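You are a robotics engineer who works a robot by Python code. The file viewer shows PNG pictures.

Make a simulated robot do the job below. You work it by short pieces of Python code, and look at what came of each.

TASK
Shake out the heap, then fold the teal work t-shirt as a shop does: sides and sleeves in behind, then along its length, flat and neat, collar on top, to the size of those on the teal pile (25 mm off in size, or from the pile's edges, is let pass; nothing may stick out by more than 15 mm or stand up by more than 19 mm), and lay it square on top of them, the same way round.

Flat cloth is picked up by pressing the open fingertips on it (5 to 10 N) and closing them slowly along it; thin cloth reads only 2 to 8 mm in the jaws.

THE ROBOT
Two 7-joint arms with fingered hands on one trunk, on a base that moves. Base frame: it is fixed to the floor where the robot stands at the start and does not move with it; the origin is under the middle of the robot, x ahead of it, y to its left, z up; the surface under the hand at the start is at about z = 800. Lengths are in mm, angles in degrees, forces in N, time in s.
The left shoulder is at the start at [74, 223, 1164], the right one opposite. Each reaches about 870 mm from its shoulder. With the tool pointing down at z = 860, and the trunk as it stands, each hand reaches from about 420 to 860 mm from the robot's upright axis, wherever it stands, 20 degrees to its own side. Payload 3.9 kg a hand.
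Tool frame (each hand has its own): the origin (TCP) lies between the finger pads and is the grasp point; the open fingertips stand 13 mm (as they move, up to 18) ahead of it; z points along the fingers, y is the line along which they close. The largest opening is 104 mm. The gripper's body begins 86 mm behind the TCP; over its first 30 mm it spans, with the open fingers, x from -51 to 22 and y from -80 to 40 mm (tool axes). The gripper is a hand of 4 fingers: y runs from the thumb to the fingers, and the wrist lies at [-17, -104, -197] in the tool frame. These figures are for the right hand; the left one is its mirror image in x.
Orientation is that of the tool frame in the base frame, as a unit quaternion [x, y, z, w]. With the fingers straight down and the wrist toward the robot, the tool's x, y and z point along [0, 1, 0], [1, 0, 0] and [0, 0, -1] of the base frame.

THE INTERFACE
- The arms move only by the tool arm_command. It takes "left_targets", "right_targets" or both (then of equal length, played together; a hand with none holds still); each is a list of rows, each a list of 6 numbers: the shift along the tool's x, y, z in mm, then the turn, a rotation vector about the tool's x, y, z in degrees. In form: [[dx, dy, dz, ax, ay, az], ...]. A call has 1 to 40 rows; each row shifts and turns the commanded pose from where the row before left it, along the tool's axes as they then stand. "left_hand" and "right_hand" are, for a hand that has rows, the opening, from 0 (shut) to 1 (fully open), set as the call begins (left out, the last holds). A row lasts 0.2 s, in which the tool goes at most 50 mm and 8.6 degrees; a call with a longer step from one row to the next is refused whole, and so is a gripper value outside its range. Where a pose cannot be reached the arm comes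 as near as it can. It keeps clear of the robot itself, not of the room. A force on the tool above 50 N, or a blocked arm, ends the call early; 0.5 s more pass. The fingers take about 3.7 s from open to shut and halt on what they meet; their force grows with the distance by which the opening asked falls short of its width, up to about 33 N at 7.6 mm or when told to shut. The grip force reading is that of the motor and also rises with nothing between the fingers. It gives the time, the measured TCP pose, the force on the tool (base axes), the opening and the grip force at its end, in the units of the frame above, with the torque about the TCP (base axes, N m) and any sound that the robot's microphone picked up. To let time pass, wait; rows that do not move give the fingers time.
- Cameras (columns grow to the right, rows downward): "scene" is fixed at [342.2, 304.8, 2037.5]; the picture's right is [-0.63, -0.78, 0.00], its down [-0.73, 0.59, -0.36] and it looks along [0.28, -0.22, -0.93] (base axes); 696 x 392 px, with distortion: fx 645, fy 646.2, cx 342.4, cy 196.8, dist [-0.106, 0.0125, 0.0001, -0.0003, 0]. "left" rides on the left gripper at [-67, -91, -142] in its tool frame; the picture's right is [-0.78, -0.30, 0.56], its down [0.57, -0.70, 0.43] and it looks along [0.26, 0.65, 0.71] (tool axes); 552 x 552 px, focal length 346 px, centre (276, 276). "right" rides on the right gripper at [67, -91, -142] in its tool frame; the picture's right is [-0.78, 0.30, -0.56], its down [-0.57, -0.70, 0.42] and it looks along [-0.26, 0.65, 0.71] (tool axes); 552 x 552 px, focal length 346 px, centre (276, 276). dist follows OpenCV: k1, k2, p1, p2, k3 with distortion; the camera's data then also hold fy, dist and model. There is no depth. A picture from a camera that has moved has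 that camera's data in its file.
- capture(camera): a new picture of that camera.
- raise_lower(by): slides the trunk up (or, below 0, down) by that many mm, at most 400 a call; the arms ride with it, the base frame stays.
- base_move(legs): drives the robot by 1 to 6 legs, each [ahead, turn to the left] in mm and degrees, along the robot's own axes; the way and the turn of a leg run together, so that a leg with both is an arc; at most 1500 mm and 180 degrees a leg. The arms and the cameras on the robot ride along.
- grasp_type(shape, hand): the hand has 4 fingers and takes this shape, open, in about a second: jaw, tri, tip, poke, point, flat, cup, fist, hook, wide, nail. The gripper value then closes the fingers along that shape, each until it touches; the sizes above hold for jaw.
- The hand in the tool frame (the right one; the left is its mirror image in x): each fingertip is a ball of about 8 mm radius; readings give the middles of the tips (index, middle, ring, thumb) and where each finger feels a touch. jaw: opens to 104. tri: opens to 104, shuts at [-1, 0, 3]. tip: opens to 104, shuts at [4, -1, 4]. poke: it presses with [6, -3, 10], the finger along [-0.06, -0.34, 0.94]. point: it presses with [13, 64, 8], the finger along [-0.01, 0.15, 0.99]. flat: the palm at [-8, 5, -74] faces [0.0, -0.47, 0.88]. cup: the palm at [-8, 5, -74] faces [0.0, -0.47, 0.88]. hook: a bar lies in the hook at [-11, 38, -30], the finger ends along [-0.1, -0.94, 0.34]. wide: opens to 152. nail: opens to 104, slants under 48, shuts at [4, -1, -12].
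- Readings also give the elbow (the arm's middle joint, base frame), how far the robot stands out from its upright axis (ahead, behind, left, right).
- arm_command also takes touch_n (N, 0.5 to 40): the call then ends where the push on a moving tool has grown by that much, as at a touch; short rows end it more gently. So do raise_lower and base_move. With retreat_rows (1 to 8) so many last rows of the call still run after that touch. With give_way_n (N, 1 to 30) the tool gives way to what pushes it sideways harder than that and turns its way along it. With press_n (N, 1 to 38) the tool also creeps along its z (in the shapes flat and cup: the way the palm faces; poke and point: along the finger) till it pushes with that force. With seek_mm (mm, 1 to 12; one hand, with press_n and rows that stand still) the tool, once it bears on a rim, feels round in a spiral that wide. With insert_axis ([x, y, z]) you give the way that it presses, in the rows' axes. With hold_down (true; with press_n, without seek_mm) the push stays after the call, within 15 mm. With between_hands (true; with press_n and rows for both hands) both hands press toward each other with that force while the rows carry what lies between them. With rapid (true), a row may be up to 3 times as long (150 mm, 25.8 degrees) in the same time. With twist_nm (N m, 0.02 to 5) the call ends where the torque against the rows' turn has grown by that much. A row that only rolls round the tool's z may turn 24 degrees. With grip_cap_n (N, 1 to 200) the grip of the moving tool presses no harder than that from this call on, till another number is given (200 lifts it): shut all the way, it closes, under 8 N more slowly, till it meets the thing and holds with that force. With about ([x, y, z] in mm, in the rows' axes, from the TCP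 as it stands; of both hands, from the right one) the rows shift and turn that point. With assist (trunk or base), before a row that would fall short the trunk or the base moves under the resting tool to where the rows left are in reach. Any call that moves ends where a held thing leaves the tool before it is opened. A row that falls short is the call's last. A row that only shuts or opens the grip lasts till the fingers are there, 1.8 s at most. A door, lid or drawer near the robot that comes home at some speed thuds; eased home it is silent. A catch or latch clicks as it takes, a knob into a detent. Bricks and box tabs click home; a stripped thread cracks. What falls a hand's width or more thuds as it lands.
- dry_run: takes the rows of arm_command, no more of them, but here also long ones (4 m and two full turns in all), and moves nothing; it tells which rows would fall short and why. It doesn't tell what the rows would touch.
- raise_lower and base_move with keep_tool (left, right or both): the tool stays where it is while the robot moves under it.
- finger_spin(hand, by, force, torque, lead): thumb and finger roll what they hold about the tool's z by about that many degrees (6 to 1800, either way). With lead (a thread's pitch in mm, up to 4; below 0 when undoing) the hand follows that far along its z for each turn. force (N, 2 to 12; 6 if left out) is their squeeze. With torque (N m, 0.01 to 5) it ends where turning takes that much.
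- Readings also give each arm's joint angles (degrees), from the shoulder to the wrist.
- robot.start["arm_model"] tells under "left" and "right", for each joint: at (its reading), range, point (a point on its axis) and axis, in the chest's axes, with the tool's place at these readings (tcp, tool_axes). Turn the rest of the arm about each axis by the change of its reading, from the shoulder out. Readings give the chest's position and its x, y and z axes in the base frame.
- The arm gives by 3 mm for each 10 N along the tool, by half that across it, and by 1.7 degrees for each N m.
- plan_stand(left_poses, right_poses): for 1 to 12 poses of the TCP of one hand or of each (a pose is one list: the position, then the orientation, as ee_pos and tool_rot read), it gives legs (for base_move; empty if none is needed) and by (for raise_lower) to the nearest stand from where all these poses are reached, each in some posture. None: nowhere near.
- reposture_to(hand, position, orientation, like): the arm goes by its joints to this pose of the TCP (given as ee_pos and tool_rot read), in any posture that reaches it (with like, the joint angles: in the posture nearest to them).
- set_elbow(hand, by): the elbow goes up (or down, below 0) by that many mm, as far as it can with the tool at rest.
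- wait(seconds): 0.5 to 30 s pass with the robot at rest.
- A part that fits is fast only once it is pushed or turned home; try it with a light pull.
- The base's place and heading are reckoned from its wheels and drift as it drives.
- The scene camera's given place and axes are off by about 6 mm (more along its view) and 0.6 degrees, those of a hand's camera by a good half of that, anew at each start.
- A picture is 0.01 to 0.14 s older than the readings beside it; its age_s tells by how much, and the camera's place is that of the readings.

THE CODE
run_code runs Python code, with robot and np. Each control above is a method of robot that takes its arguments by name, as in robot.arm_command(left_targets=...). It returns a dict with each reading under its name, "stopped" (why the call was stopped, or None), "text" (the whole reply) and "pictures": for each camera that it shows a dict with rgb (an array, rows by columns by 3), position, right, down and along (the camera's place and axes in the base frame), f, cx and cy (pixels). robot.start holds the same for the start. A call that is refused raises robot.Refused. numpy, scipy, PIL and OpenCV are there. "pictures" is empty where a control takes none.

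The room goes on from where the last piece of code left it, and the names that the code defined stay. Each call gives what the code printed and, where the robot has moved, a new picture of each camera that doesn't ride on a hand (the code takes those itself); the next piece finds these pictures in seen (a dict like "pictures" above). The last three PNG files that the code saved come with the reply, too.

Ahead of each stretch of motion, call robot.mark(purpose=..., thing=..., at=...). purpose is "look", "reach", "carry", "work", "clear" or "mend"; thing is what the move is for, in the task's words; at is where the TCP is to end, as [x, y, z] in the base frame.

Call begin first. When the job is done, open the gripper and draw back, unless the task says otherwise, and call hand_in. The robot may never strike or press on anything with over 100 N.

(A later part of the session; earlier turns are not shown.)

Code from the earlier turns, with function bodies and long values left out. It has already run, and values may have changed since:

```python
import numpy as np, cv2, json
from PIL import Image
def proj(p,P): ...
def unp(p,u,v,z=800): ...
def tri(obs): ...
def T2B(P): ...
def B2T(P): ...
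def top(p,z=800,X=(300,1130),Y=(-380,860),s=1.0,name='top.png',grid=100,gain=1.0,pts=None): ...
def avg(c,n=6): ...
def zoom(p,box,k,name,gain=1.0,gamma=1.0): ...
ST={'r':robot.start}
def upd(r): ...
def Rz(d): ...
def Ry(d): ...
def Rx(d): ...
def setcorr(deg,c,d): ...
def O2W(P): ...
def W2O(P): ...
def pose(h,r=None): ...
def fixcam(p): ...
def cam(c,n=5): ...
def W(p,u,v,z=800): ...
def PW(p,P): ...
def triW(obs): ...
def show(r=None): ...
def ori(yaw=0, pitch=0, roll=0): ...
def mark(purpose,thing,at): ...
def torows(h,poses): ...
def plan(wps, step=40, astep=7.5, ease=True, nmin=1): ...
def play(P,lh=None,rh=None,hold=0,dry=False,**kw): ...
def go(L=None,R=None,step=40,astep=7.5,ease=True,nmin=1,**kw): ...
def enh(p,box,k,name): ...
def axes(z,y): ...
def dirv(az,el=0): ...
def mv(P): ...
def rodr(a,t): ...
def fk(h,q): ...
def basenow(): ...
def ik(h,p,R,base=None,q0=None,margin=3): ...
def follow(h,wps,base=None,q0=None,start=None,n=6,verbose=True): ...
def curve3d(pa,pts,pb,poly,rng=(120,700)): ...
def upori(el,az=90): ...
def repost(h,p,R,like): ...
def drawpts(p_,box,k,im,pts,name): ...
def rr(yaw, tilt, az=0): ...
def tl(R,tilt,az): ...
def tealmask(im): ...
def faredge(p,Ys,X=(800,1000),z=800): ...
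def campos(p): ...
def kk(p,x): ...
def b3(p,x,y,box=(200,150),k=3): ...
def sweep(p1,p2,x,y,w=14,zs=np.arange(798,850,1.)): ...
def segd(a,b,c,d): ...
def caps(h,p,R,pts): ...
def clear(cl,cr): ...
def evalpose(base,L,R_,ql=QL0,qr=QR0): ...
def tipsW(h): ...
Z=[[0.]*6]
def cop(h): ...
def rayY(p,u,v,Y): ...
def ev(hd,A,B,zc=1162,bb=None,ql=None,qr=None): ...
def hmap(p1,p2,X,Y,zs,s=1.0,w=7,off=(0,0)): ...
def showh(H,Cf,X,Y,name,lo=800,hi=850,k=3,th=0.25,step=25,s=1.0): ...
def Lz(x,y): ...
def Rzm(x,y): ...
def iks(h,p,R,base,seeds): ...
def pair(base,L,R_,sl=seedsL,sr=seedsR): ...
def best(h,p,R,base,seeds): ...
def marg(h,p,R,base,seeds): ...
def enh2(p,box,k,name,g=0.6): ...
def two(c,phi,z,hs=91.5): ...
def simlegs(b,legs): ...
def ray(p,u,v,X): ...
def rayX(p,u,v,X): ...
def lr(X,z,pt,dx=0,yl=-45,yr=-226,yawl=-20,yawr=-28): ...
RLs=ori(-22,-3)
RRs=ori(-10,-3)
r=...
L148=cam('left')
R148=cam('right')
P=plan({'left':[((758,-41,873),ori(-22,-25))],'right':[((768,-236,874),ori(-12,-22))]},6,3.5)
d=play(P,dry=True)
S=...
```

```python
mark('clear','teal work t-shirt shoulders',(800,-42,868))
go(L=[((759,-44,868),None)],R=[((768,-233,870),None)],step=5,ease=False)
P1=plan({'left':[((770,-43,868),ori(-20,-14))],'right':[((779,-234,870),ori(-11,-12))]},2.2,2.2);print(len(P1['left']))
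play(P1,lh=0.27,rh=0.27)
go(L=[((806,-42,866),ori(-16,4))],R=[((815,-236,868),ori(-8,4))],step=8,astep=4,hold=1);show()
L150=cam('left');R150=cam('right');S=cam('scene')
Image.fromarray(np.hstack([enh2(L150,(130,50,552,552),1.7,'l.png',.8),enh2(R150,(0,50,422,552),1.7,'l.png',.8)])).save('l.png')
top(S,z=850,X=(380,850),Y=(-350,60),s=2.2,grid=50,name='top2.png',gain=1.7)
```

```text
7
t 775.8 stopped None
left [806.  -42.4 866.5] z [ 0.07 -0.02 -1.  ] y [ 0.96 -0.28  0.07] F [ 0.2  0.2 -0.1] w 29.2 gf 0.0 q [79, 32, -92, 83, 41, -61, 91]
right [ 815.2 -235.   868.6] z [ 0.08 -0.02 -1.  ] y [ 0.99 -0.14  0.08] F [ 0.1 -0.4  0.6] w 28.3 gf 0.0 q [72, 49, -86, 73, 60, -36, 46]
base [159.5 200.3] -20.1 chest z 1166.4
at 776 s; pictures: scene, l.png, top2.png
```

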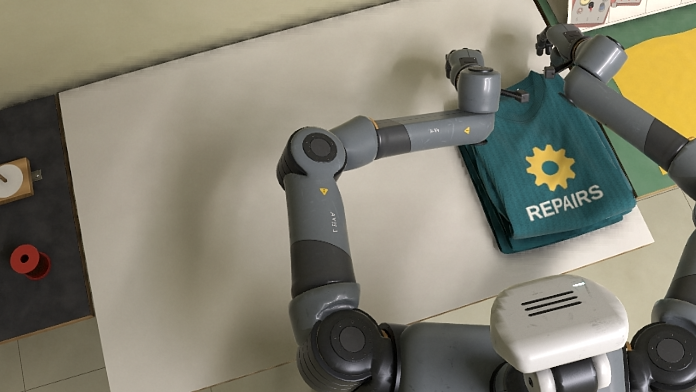

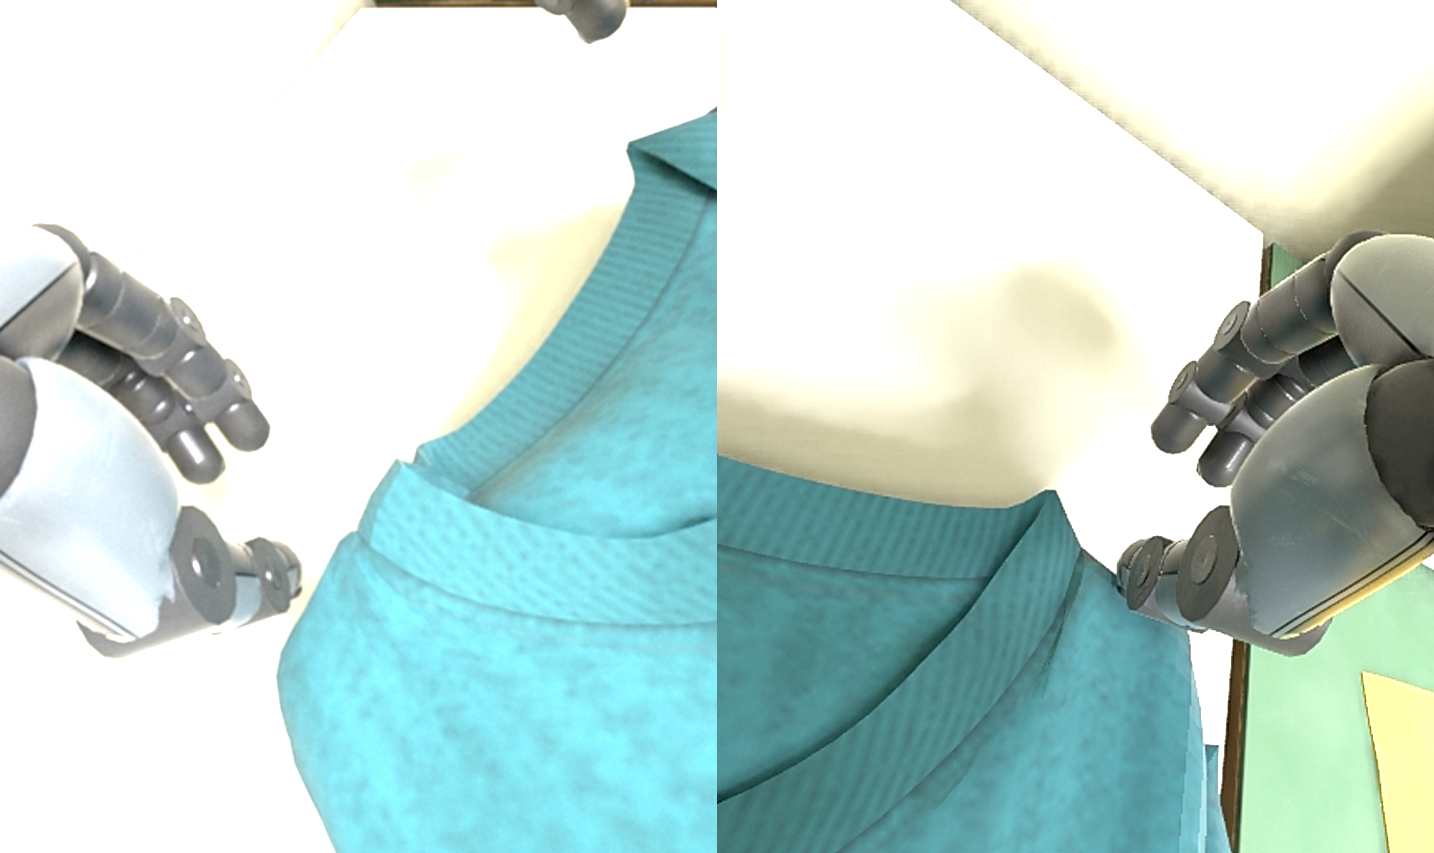

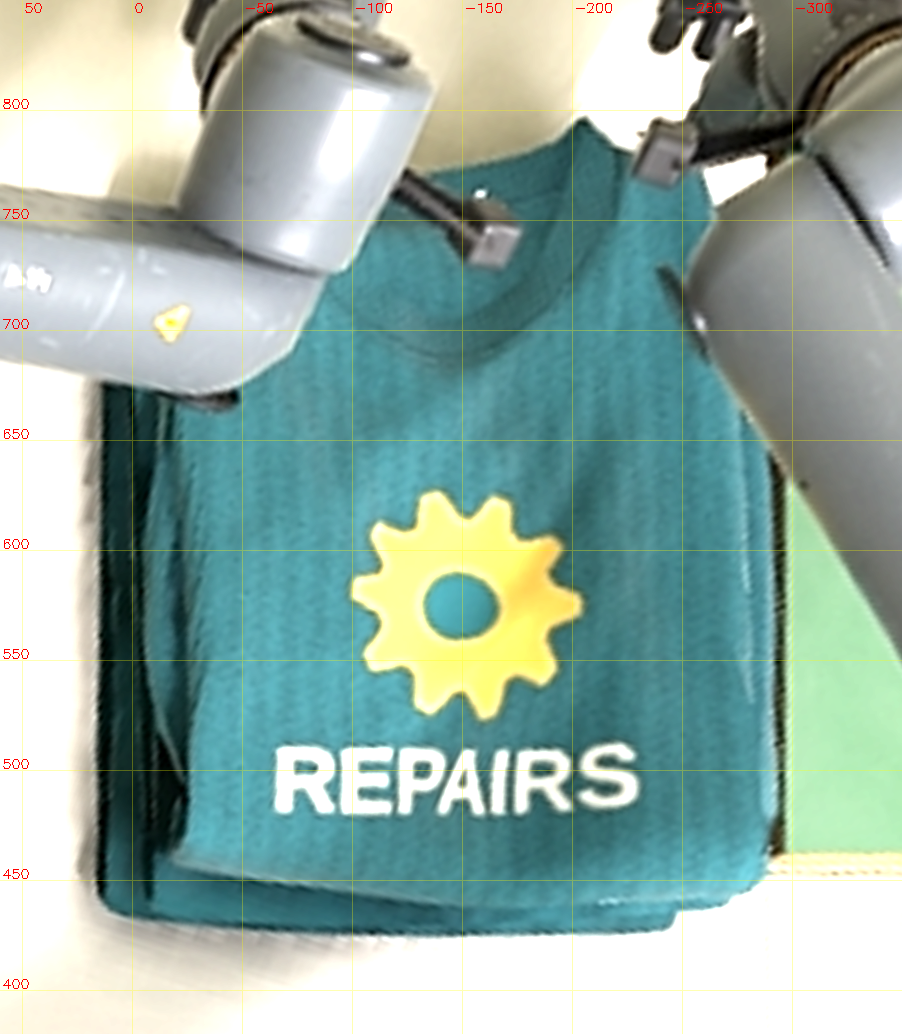

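```python
rt=np.array([-0.78,-0.30,0.56]);dn=np.array([0.57,-0.70,0.43]);al=np.array([0.26,0.65,0.71]);cp=np.array([-67,-91,-142.])
maskL=np.zeros((552,552),np.uint8);cv2.fillPoly(maskL,[np.array([(0,255),(150,175),(245,215),(295,300),(320,410),(190,450),(110,445),(0,552)],np.int32)],1)
gx,gy=np.meshgrid(np.linspace(440,805,16),np.linspace(-295,5,14));G=np.c_[gx.ravel(),gy.ravel(),np.full(gx.size,858)]
def cover(p,R):
    q=(G-p)@R-cp;z=q@al;u=276+346*(q@rt)/z;v=276+346*(q@dn)/z
    ok=(z>0)&(u>5)&(u<546)&(v>5)&(v<546)
    ok[ok]&=maskL[v[ok].astype(int),u[ok].astype(int)]==0
    return ok
res=[]
for X_ in(480,520,560,600):
 for Y_ in(-30,0,30,60):
  for z_ in(960,1000,1040,1080):
   for yw in(-60,-45,-30,-15):
    for pt in(-40,-30,-20,-10):
     for til in(0,12,24):
      R=tl(ori(yw,pt),til,-90);p=np.array([X_,Y_,z_.real]);ok=cover(p,R).reshape(gx.shape);both=ok&ok[::-1]
      c=p+R@cp
      if c[1]>-85: res.append((both.mean()-(c[2]-1100)*0.0006,both.mean(),X_,Y_,z_,yw,pt,til,c.round()))
res.sort(key=lambda x:-x[0])
for x in res[:12]: print(x)
```

```text
(np.float64(0.8642685300846606), np.float64(0.8839285714285714), 480, 60, 960, -15, -20, 24, array([ 427.,   77., 1133.]))
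(np.float64(0.8541391603538276), np.float64(0.9017857142857143), 480, 60, 1000, -15, -30, 24, array([ 455.,   71., 1179.]))
(np.float64(0.8517310146499573), np.float64(0.9464285714285714), 480, 60, 1080, -15, -30, 12, array([ 455.,   34., 1258.]))
(np.float64(0.8452105889252562), np.float64(0.8928571428571429), 520, 60, 1000, -15, -30, 24, array([ 495.,   71., 1179.]))
(np.float64(0.8329067460263162), np.float64(0.9196428571428571), 480, 60, 1080, -30, -20, 0, array([ 415.,   20., 1245.]))
(np.float64(0.8253982414047372), np.float64(0.8928571428571429), 480, 60, 1040, -15, -20, 12, array([ 427.,   40., 1212.]))
(np.float64(0.824945300364243), np.float64(0.9196428571428571), 520, 60, 1080, -15, -30, 12, array([ 495.,   34., 1258.]))
(np.float64(0.8192553842618799), np.float64(0.9107142857142857), 480, 60, 1080, -15, -20, 12, array([ 427.,   40., 1252.]))
(np.float64(0.8134828157989463), np.float64(0.8571428571428571), 480, 60, 1000, -15, -20, 24, array([ 427.,   77., 1173.]))
(np.float64(0.8128447687744501), np.float64(0.8303571428571429), 480, 60, 960, -30, -20, 12, array([ 415.,   56., 1129.]))
(np.float64(0.8067105889252563), np.float64(0.8303571428571429), 480, 60, 960, -15, -30, 24, array([ 455.,   71., 1139.]))
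(np.float64(0.802157836799381), np.float64(0.875), 560, 60, 1040, -15, -40, 24, array([ 563.,   64., 1221.]))
at 776 s; pictures: none, as the robot has not moved
```

```python
A=(np.array([525,30,1030.]),ori(-30,-25));B=(np.array([525,-320,1033.]),ori(30,-25))
print(cover(*A).mean())
P=plan({'left':[((800,-38,915),None),((660,0,1000),ori(-24,-12)),A],'right':[((808,-240,918),None),((660,-285,1003),ori(12,-12)),B]},42,7.5)
d=play(P,dry=True)
if 'every row' in d['text']:
    mark('clear','teal work t-shirt',A[0])
    play(P,hold=1);show()
    L151=cam('left',8);R151=cam('right',8);S=cam('scene')
    X=(420,830);Y=(-320,30)
    H,Cf=hmap(L151,R151,X,Y,np.arange(798,900,1.0),w=7)
    showh(H,Cf,X,Y,'h.png',lo=820,hi=885,step=20,k=3,th=0.2)
    a=top(L151,z=850,X=X,Y=Y,s=2,grid=50,name=None,gain=1.3)
    b_=top(R151,z=850,X=X,Y=Y,s=2,grid=50,name=None,gain=1.3)
    Image.fromarray(np.hstack([a,b_])).save('top.png')
    Image.fromarray(np.hstack([enh2(L151,(0,0,552,552),1.3,'l.png',.8),enh2(R151,(0,0,552,552),1.3,'l.png',.8)])).save('l.png')
```

```text
0.8169642857142857
every row is in reach
left fingertips at the last pose, as now bent (base frame): [[526.0, -174.0, 1016.0], [542.0, -161.0, 1016.0], [558.0, -150.0, 1020.0], [508.0, -137.0, 1036.0]]
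right fingertips at the last pose, as now bent (base frame): [[414.0, -470.0, 1021.0], [418.0, -490.0, 1020.0], [422.0, -509.0, 1023.0], [376.0, -485.0, 1040.0]]
t 778.9 stopped None
left [ 524.8   29.7 1029.1] z [-0.36  0.21 -0.91] y [ 0.79 -0.45 -0.42] F [ 0.3 -0.2 -0.5] w 29.2 gf 0.0 q [94, 49, -71, 128, 90, -87, 89]
right [ 525.1 -321.  1034. ] z [-0.37 -0.21 -0.9 ] y [ 0.78  0.46 -0.43] F [-0.1 -0.   0.2] w 28.1 gf 0.0 q [82, 93, -75, 106, 109, -78, -20]
base [159.6 200.2] -20.1 chest z 1164.9
at 779 s; pictures: scene, h.png, top.png, l.png
```

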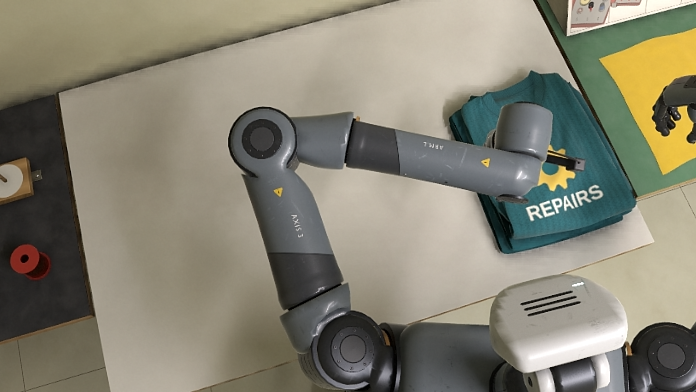

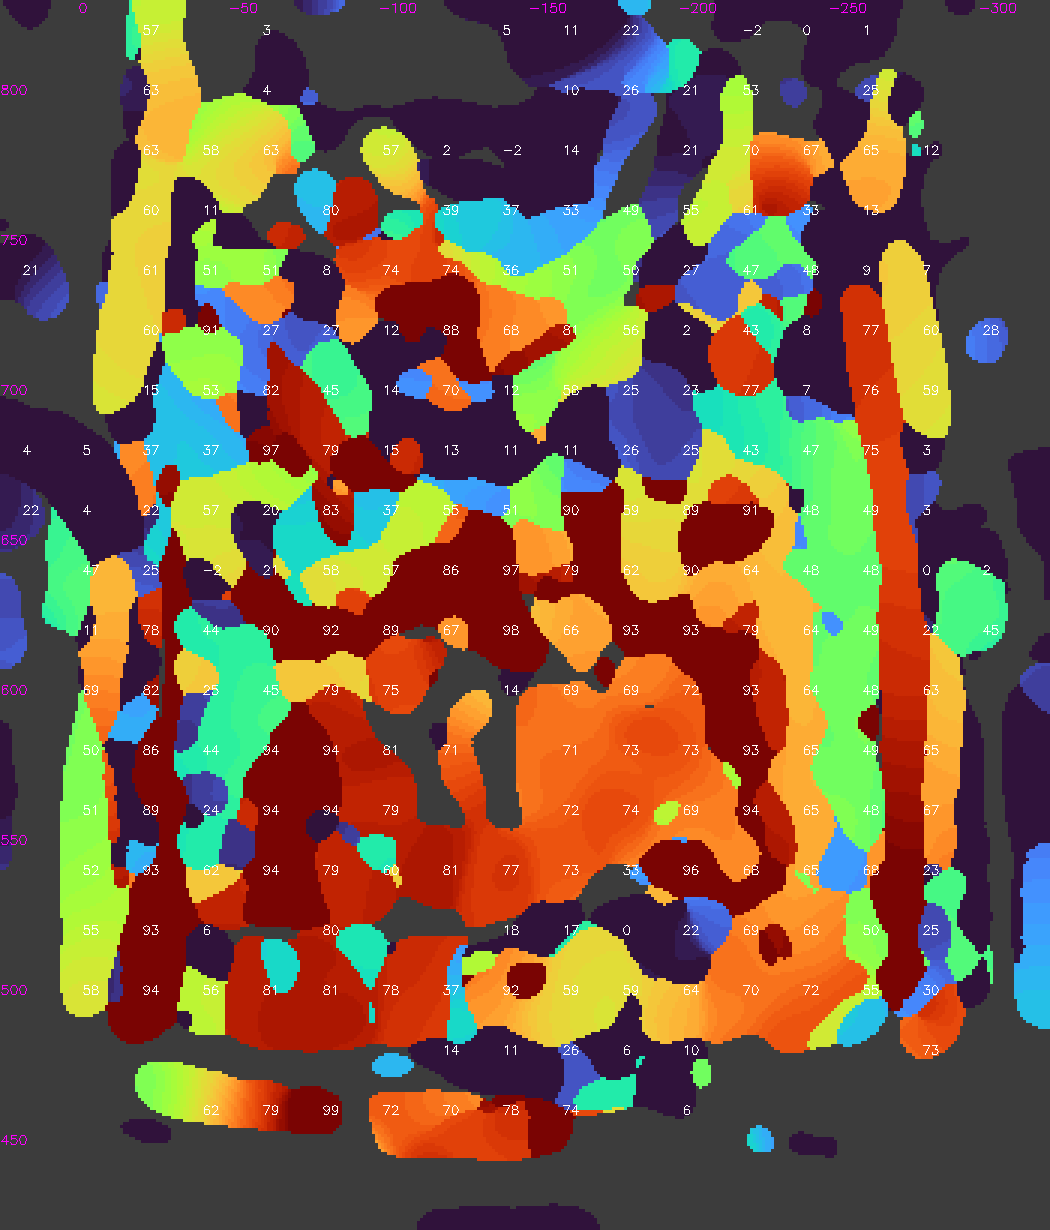

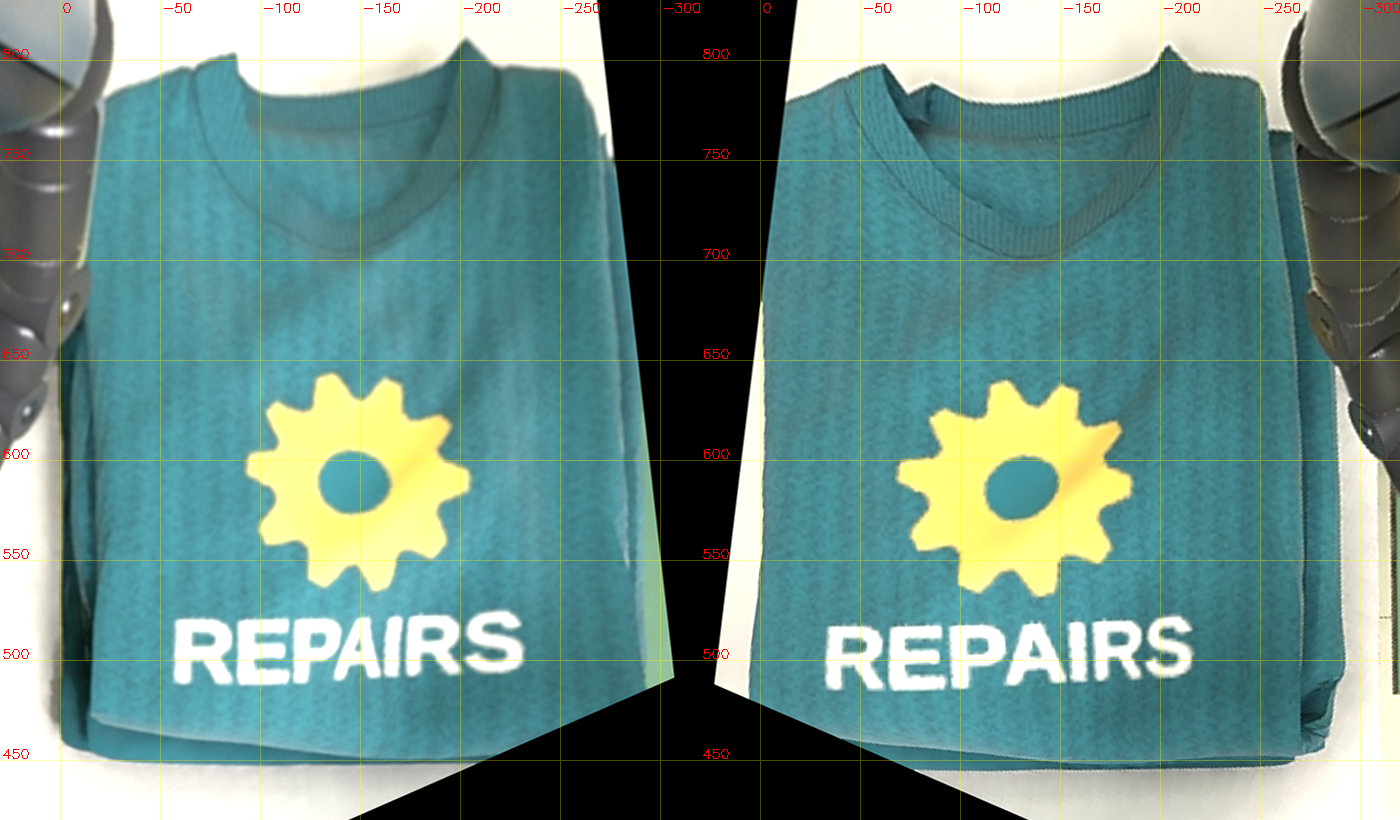

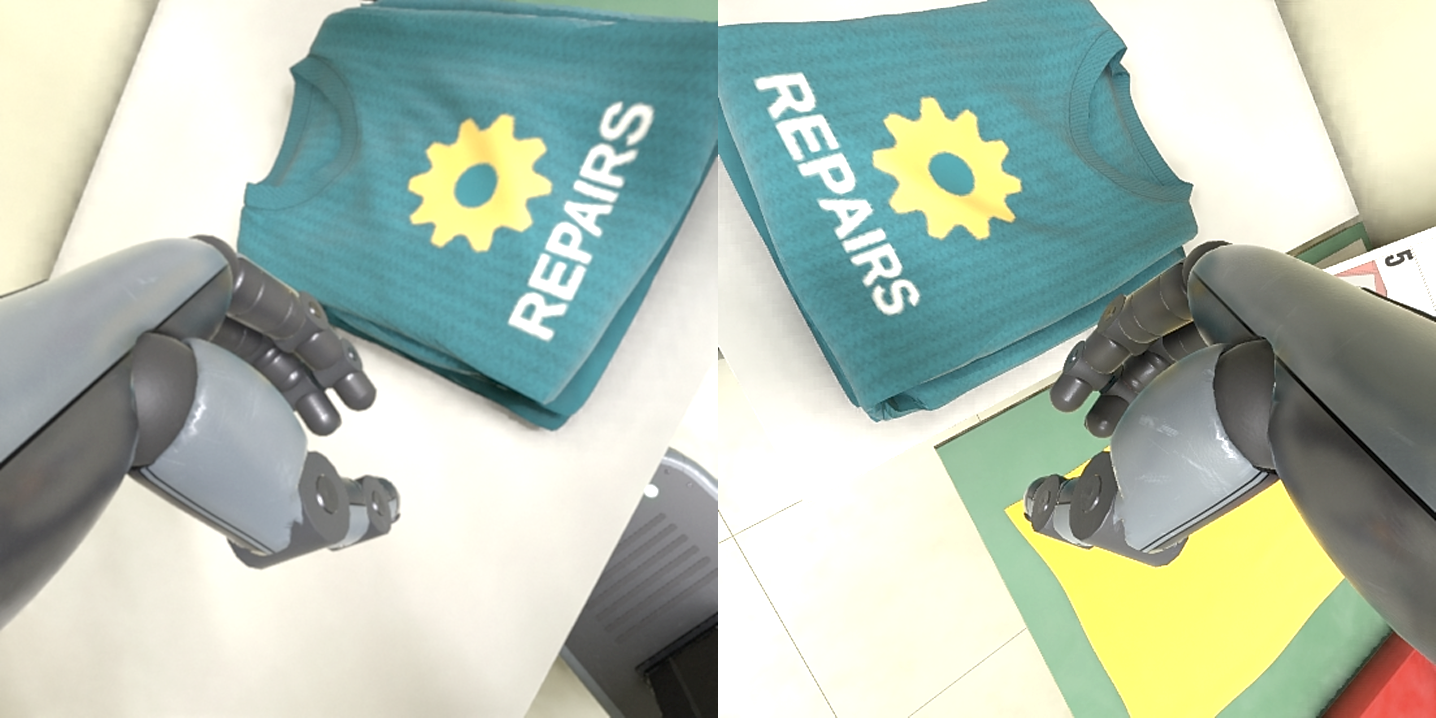

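```python
X=(440,820);Y=(-300,10)
for o in(-4,-3,-2):
    H,Cf=hmap(L151,R151,X,Y,np.arange(835,900,1.0),w=9,off=(o,0));print(o,np.median(Cf))
def hmap2(p1,p2,X,Y,zs,s=1.0,w=8,offs=(-4,-3,-2),lo=0.7,hi=2.5):
    # cost volume using only X-gradients-free band-pass, max over small X offsets
    xs=np.arange(X[1],X[0],-1/s);ys=np.arange(Y[1],Y[0],-1/s);XX,YY=np.meshgrid(xs,ys,indexing='ij')
    gs=[np.log(p['rgb'].astype(np.float32)[...,1:].mean(-1)+5) for p in(p1,p2)]
    def rect(k,z,o):
        uv=proj((p1,p2)[k],T2B(np.stack([XX+o,YY,np.full_like(XX,z)],-1))).astype(np.float32)
        im=cv2.remap(gs[k],uv[...,0],uv[...,1],cv2.INTER_CUBIC,borderValue=0)
        im=cv2.GaussianBlur(im,(0,0),lo*s)
        im=im-cv2.GaussianBlur(im,(0,0),hi*s)
        im=im-cv2.blur(im,(1,int(15*s)|1))   # drop the lengthwise stripes
        return im/np.sqrt(cv2.GaussianBlur(im*im,(0,0),3*s)+2e-6)
    C=[]
    for z in zs:
        a=rect(0,z,0);C.append(np.max([cv2.GaussianBlur(a*rect(1,z,o),(0,0),w*s) for o in offs],0))
    C=np.array(C);return np.array(zs)[C.argmax(0)],C.max(0)
H,Cf=hmap2(L151,R151,X,Y,np.arange(835,900,1.0),w=7,offs=(-4,-3.25,-2.5,-1.75))
showh(H,Cf,X,Y,'h.png',lo=835,hi=895,step=20,k=3,th=0.2)
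```

```text
-4 0.37214196
-3 0.4230079
-2 0.3955632
at 779 s; pictures: h.png
```

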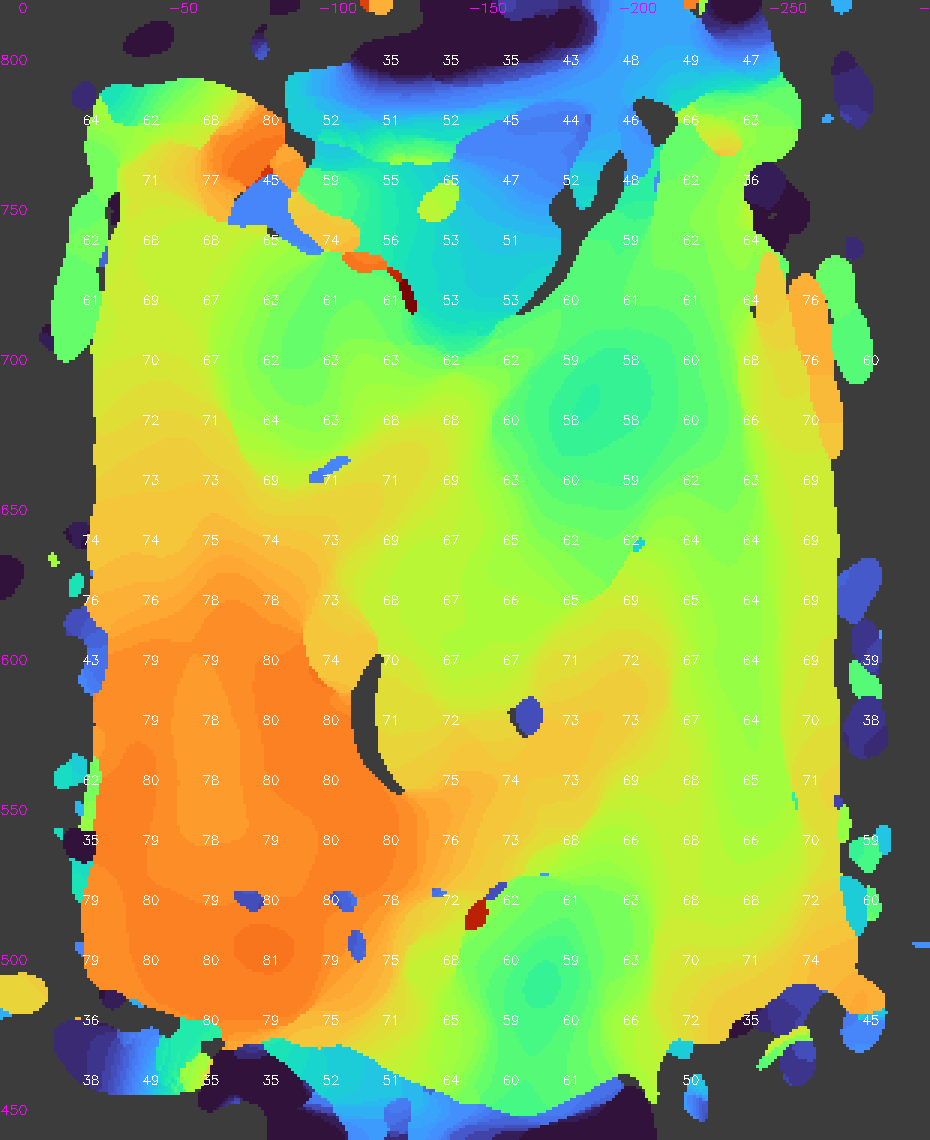

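```python
mark('work','teal work t-shirt',(510,-60,800))
r=upd(robot.grasp_type(shape='flat',hand='left'));show();print(r['left_fingertips'])
n=np.array([0,-0.47,0.88]);n/=np.linalg.norm(n);f=np.array([0,0.88,0.47]);f/=np.linalg.norm(f)
for t in r['left_fingertips']+[[8,5,-74],[17,-104,-197],[-67,-91,-142]]: print(t,'along',round(np.dot(t,f)),'normal',round(np.dot(t,n)))
L152=cam('left');enh2(L152,(0,0,552,552),1.5,'l.png',.8)
```

```text
t 779.8 stopped None
left [ 524.8   29.4 1029. ] z [-0.36  0.21 -0.91] y [ 0.79 -0.45 -0.42] F [ 0.3 -0.2 -0.6] w 0.0 gf 0.1 q [94, 49, -71, 128, 90, -87, 89]
right [ 525.4 -321.4 1033.6] z [-0.37 -0.21 -0.9 ] y [ 0.78  0.46 -0.43] F [0.2 0.1 0. ] w 28.1 gf 0.1 q [82, 93, -75, 106, 109, -78, -20]
base [159.5 200.3] -20.1 chest z 1164.9
[[-17.0, 92.4, -20.5], [11.4, 100.3, -13.9], [37.5, 95.0, -21.0], [-45.9, 52.7, -45.6]]
[-17.0, 92.4, -20.5] along 72 normal -62
[11.4, 100.3, -13.9] along 82 normal -60
[37.5, 95.0, -21.0] along 74 normal -63
[-45.9, 52.7, -45.6] along 25 normal -65
[8, 5, -74] along -30 normal -68
[17, -104, -197] along -185 normal -125
[-67, -91, -142] along -147 normal -82
at 780 s; pictures: scene, l.png
```

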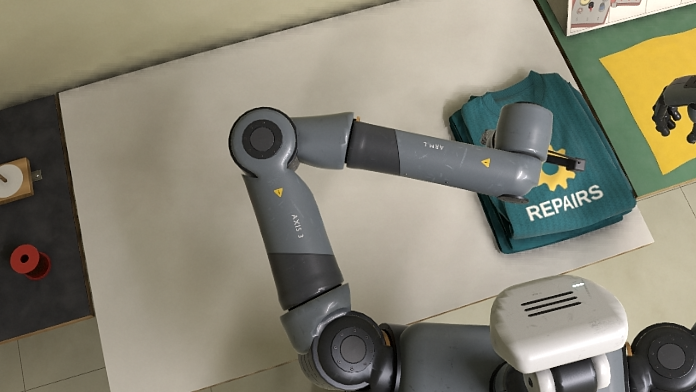

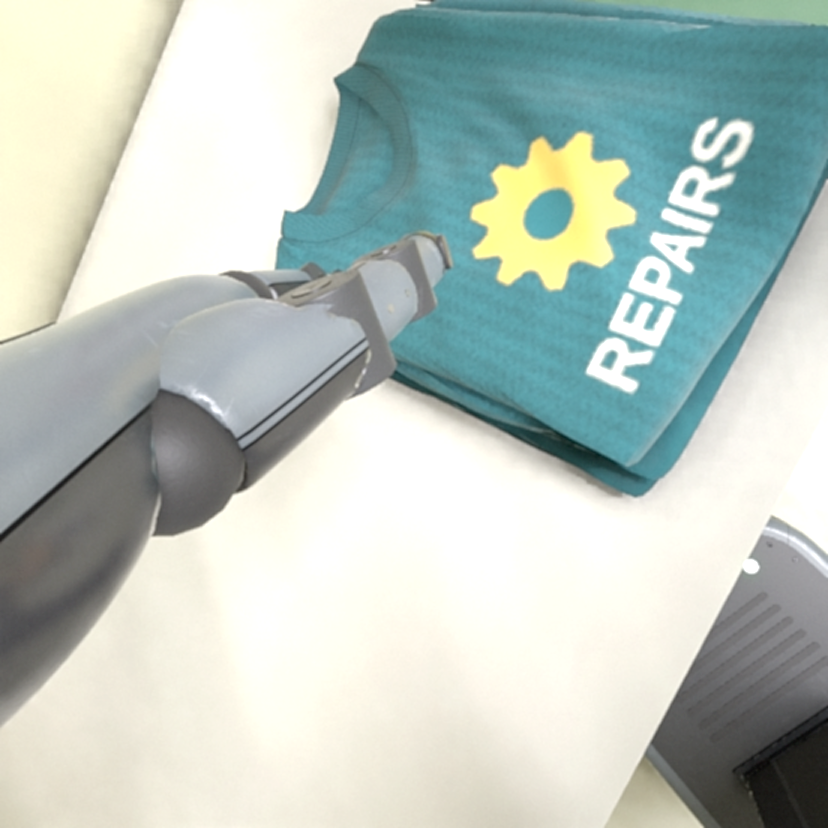

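```python
Pp=np.array([5,73.5,-20.9])
def flatpose(pad,yaw=-85,pitch=22):
    R=ori(yaw,pitch);return (np.array(pad,float)-R@Pp,R)
wp=[flatpose((520,-20,975),-60,5),flatpose((517,-70,910)),flatpose((517,-72,866))]
P=plan({'left':wp},32,7.5)
d=play(P,dry=True)
for w in wp: 
    p,R=w;print(p.round(),'wrist',(p+R@np.array([17,-104,-197])).round(),'cam',(p+R@cp).round())
```

```text
every row is in reach
left fingertips at the last pose, as now bent (base frame): [[453.0, -257.0, 872.0], [476.0, -274.0, 870.0], [504.0, -274.0, 875.0], [436.0, -205.0, 881.0]]
[480.  39. 948.] wrist [ 434.  152. 1135.] cam [ 370.   95. 1081.]
[507. -10. 863.] wrist [ 509.  161. 1007.] cam [428. 121. 961.]
[507. -12. 819.] wrist [509. 159. 963.] cam [428. 119. 917.]
at 780 s; pictures: scene
```

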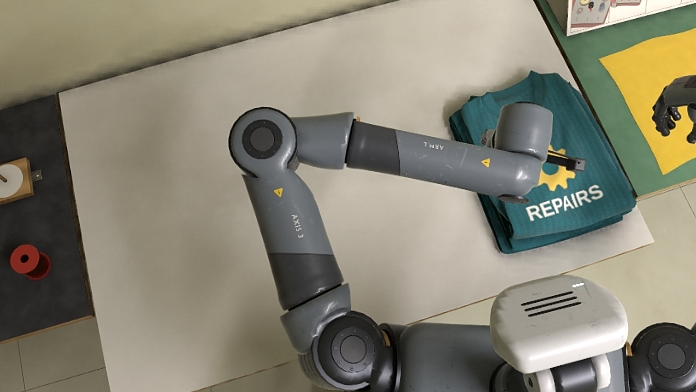

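```python
wp=[flatpose((520,-20,975),-60,7),flatpose((519,-66,908),-85,27),flatpose((519,-68,862),-85,27)]
P=plan({'left':wp},32,7.5)
d=play(P,dry=True)
if 'every row' in d['text']:
    mark('work','teal work t-shirt',wp[-1][0])
    play(P,hold=1,touch_n=None) if False else play(P,hold=1)
    show()
    r=upd(robot.arm_command(left_targets=Z*8,press_n=9));show();print(tipsW('left').round())
    L153=cam('left');R153=cam('right')
    Image.fromarray(np.hstack([enh2(L153,(0,0,552,552),1.3,'l.png',.8),enh2(R153,(0,0,552,552),1.3,'l.png',.8)])).save('l.png')
```

```text
every row is in reach
left fingertips at the last pose, as now bent (base frame): [[456.0, -253.0, 870.0], [479.0, -270.0, 868.0], [508.0, -270.0, 873.0], [440.0, -201.0, 874.0]]
t 783.4 stopped None
left [507.6 -13.2 809.7] z [ 0.04 -0.45 -0.89] y [ 0.08 -0.89  0.45] F [ 0.   0.2 -0.1] w 0.0 gf 0.1 q [-2, 24, -47, 125, 31, -43, -17]
right [ 525.1 -321.4 1033.7] z [-0.37 -0.21 -0.9 ] y [ 0.78  0.46 -0.43] F [ 0.  -0.1  0.3] w 28.1 gf 0.1 q [82, 93, -75, 106, 109, -78, -20]
base [159.5 200.3] -20.1 chest z 1165.7
t 785.7 stopped None
left [508.1 -12.5 791.3] z [ 0.04 -0.46 -0.89] y [ 0.08 -0.88  0.46] F [0.  0.5 4.7] w 96.0 gf 0.0 q [-3, 25, -47, 123, 33, -39, -19]
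right [ 524.7 -321.  1034. ] z [-0.37 -0.21 -0.9 ] y [ 0.78  0.46 -0.43] F [ 0.  -0.1  0.2] w 28.1 gf 0.0 q [82, 93, -75, 106, 109, -78, -20]
base [159.5 200.3] -20.1 chest z 1165.8
[[498. -87. 861.]
 [527. -96. 859.]
 [554. -84. 858.]
 [470. -44. 858.]]
at 786 s; pictures: scene, l.png
```

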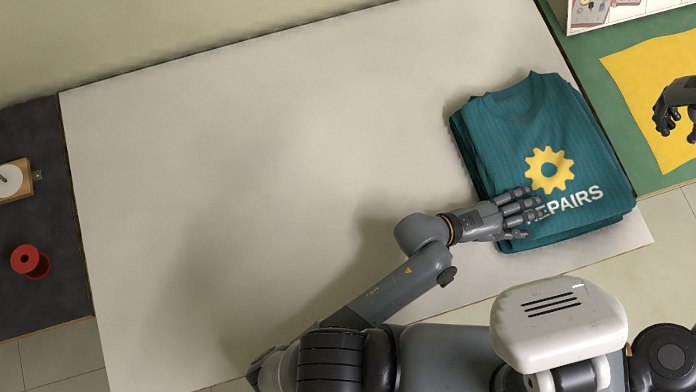

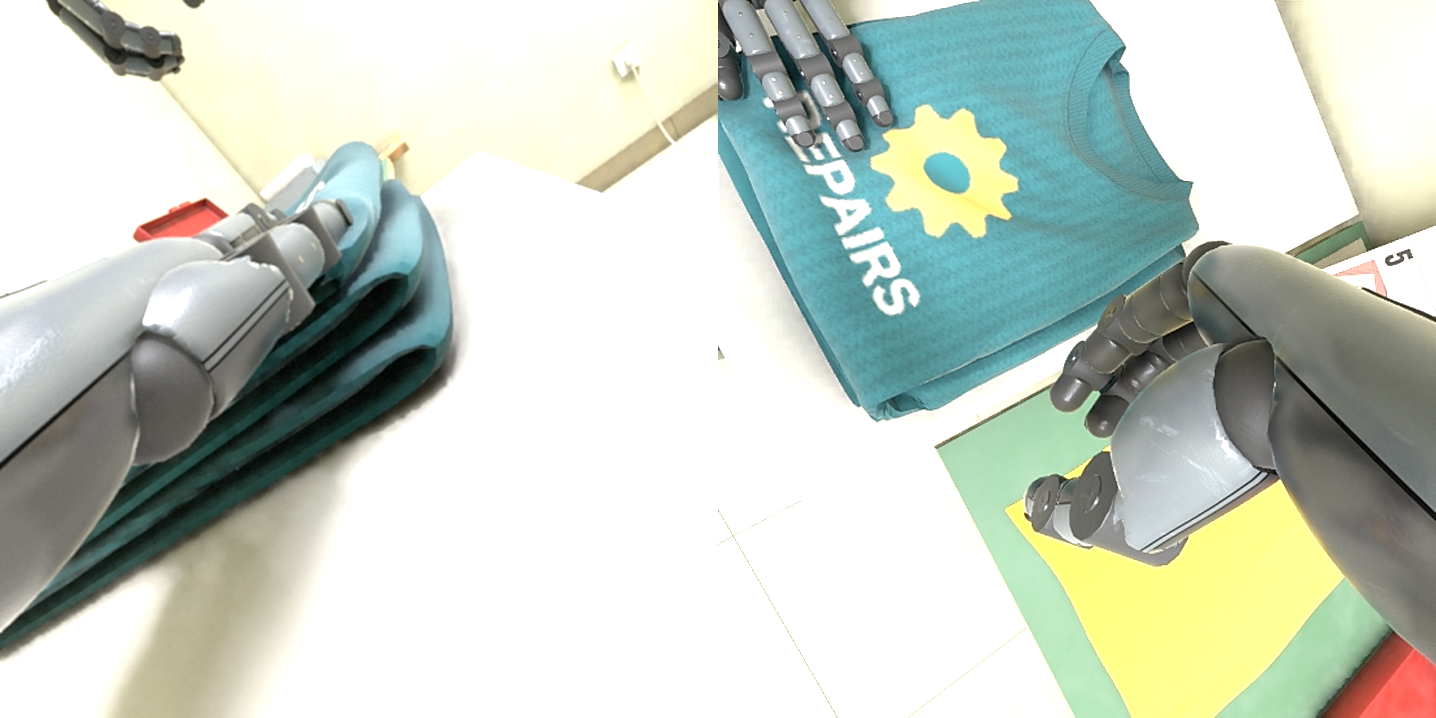

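```python
S151=S
r=upd(robot.arm_command(left_targets=Z*3,press_n=10));show()
wp=[flatpose((522,-68,888),-85,27),flatpose((570,-66,897),-85,27),flatpose((612,-64,888),-85,27),flatpose((615,-64,852),-85,27)]
P=plan({'left':wp},20,7.5)
d=play(P,dry=True)
if 'every row' in d['text']:
    mark('work','teal work t-shirt',wp[-1][0])
    play(P);r=upd(robot.arm_command(left_targets=Z*6,press_n=10));show();print(tipsW('left').round())
    L154=cam('left');R154=cam('right');S=cam('scene')
    Image.fromarray(np.hstack([enh2(L154,(0,0,552,552),1.3,'l.png',.8),enh2(R154,(0,0,552,552),1.3,'l.png',.8)])).save('l.png')
    X=(430,580);Y=(-200,20)
    Image.fromarray(np.vstack([np.hstack([top(p,z=865,X=X,Y=Y,s=3,grid=25,name=None,gain=g) for p in ps]) for ps,g in(((R151,R154),1.2),((S151,S),1.6))])).save('top.png')
```

```text
t 786.9 stopped None
left [507.8 -13.1 790.3] z [ 0.04 -0.47 -0.88] y [ 0.08 -0.88  0.47] F [0.4 0.6 7.8] w 0.0 gf 0.1 q [-3, 25, -47, 122, 33, -38, -20]
right [ 524.6 -320.8 1034.2] z [-0.37 -0.21 -0.9 ] y [ 0.78  0.46 -0.43] F [-0.2  0.   0.3] w 28.1 gf 0.0 q [82, 93, -75, 106, 109, -78, -20]
base [159.5 200.3] -20.1 chest z 1165.7
every row is in reach
left fingertips at the last pose, as now bent (base frame): [[547.0, -285.0, 858.0], [571.0, -303.0, 858.0], [601.0, -302.0, 859.0], [536.0, -235.0, 861.0]]
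t 791.5 stopped None
left [605.   -8.3 789.7] z [ 0.04 -0.45 -0.89] y [ 0.07 -0.89  0.46] F [ 0.8 -2.5  8.2] w 96.0 gf 0.0 q [10, 28, -40, 112, 52, -39, -27]
right [ 524.7 -321.3 1033.8] z [-0.37 -0.21 -0.9 ] y [ 0.78  0.46 -0.43] F [ 0.  -0.1  0. ] w 28.1 gf 0.2 q [82, 93, -75, 106, 109, -78, -20]
base [159.5 200.3] -20.1 chest z 1165.4
[[594. -83. 857.]
 [623. -93. 855.]
 [650. -80. 855.]
 [567. -40. 857.]]
at 792 s; pictures: scene, l.png, top.png
```

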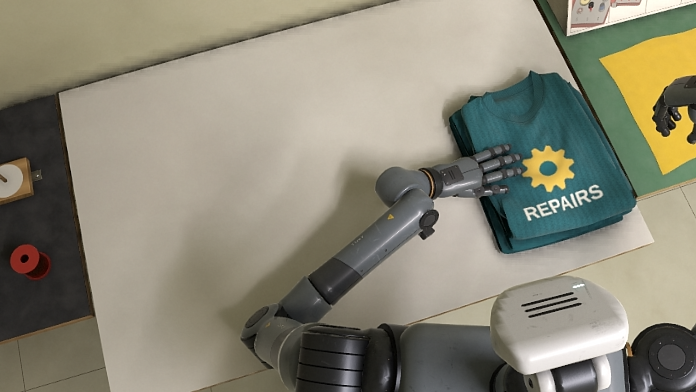

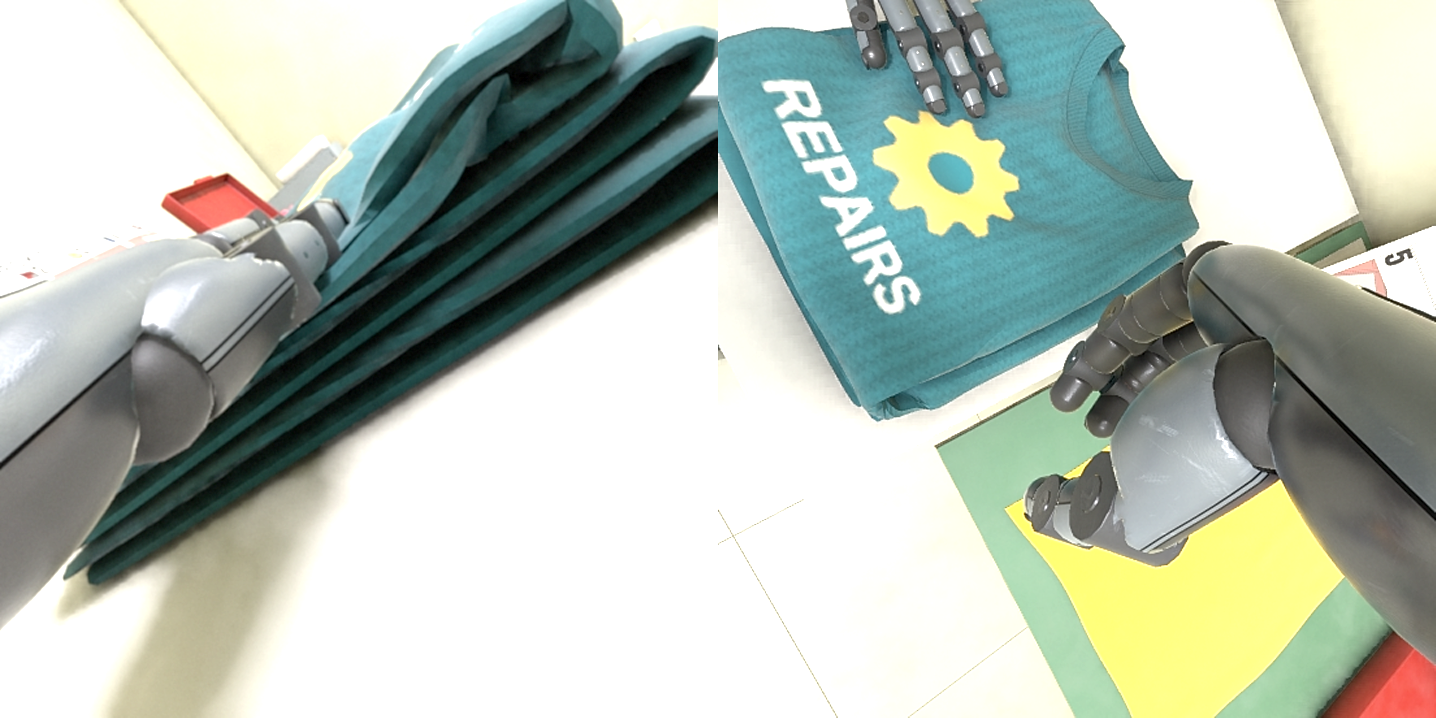

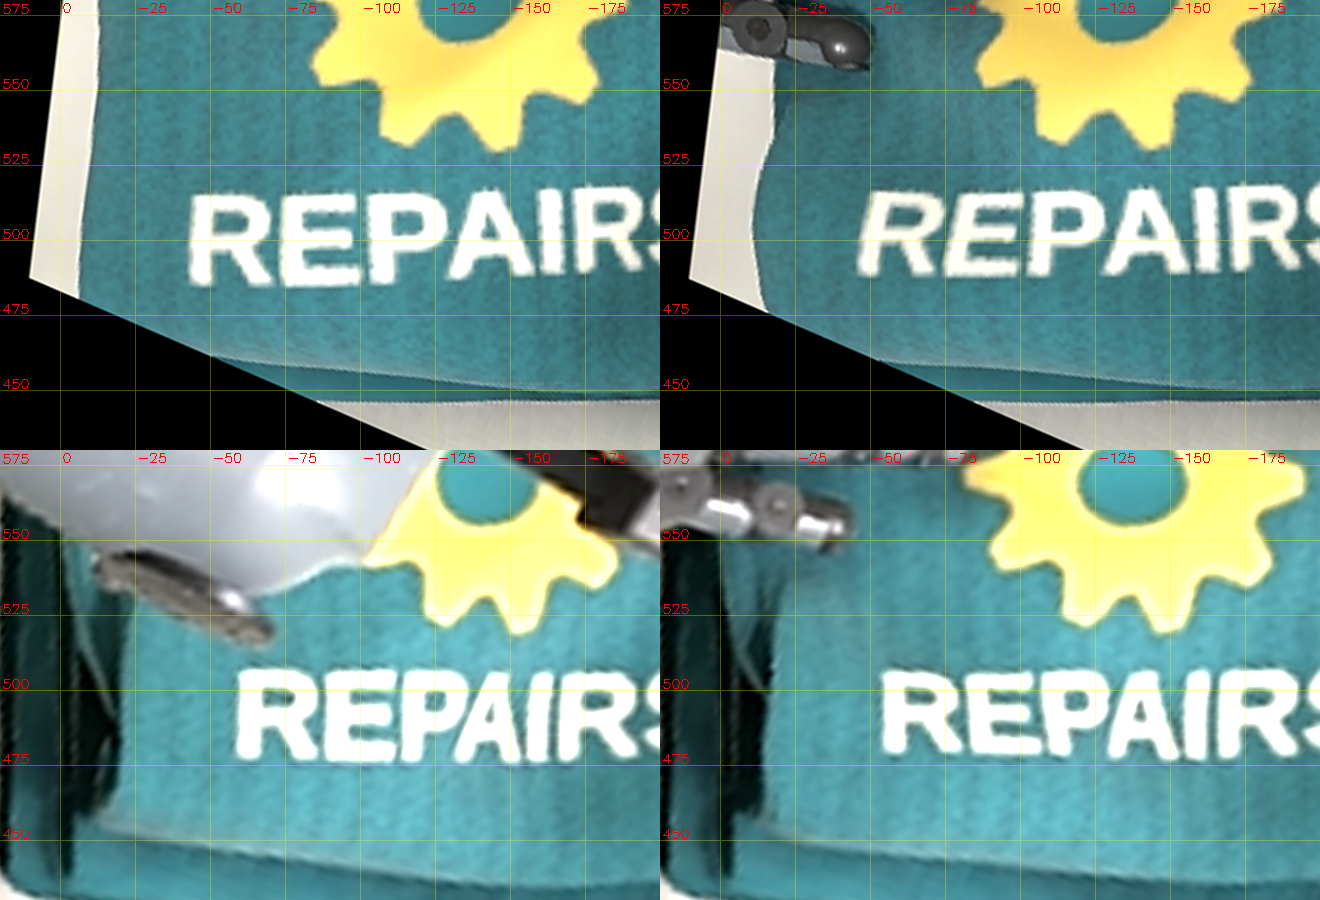

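```python
wp=[flatpose((617,-62,890),-85,27),flatpose((680,-45,898),-85,25),flatpose((738,-30,888),-85,22),flatpose((740,-30,853),-85,22)]
P=plan({'left':wp},22,7.5)
d=play(P,dry=True)
if 'every row' in d['text']:
    mark('work','teal work t-shirt shoulder',wp[-1][0])
    play(P,hold=1);show();print(tipsW('left').round())
    R155=cam('right')
    enh2(R155,(170,0,420,250),3.4,'l.png',.8)
```

```text
every row is in reach
left fingertips at the last pose, as now bent (base frame): [[676.0, -298.0, 860.0], [700.0, -317.0, 857.0], [730.0, -315.0, 858.0], [665.0, -249.0, 865.0]]
t 794.3 stopped None
left [729.6  30.1 800.9] z [ 0.03 -0.36 -0.93] y [ 0.08 -0.93  0.36] F [0.3 0.1 0. ] w 0.0 gf 0.0 q [25, 32, -32, 96, 71, -48, -37]
right [ 525.3 -321.5 1033.6] z [-0.37 -0.21 -0.9 ] y [ 0.78  0.46 -0.43] F [-0.2  0.   0.3] w 28.1 gf 0.1 q [82, 93, -75, 106, 109, -78, -20]
base [159.5 200.3] -20.1 chest z 1165.4
[[719. -52. 857.]
 [749. -60. 856.]
 [776. -48. 858.]
 [692.  -9. 865.]]
at 794 s; pictures: scene, l.png
```

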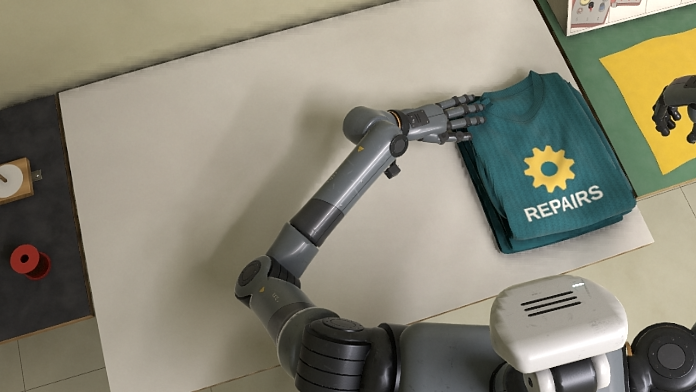

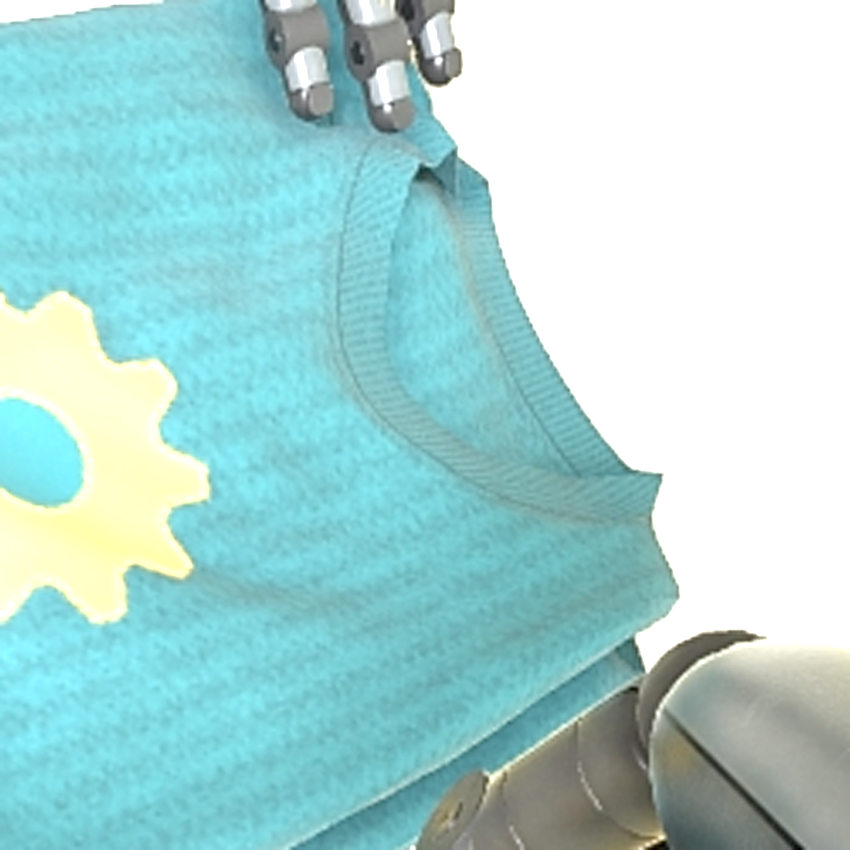

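```python
p,R=pose('left')
go(L=[(p+[0,0,-5],None),(p+[3,12,-5],None)],step=3.5,hold=1);show();print(tipsW('left').round())
R156=cam('right')
enh2(R156,(170,0,420,250),3.4,'l.png',.8)
```

```text
t 795.9 stopped None
left [732.6  42.2 797.1] z [ 0.03 -0.36 -0.93] y [ 0.08 -0.93  0.36] F [-0.1 -1.1  1.4] w 96.0 gf 0.1 q [24, 33, -31, 96, 73, -48, -39]
right [ 525.1 -321.6 1033.6] z [-0.37 -0.21 -0.9 ] y [ 0.78  0.46 -0.43] F [-0.1  0.3  0.4] w 28.1 gf 0.0 q [82, 93, -75, 106, 109, -78, -20]
base [159.5 200.3] -20.1 chest z 1165.4
[[723. -40. 856.]
 [751. -48. 853.]
 [778. -36. 854.]
 [695.   3. 861.]]
at 796 s; pictures: scene, l.png
```

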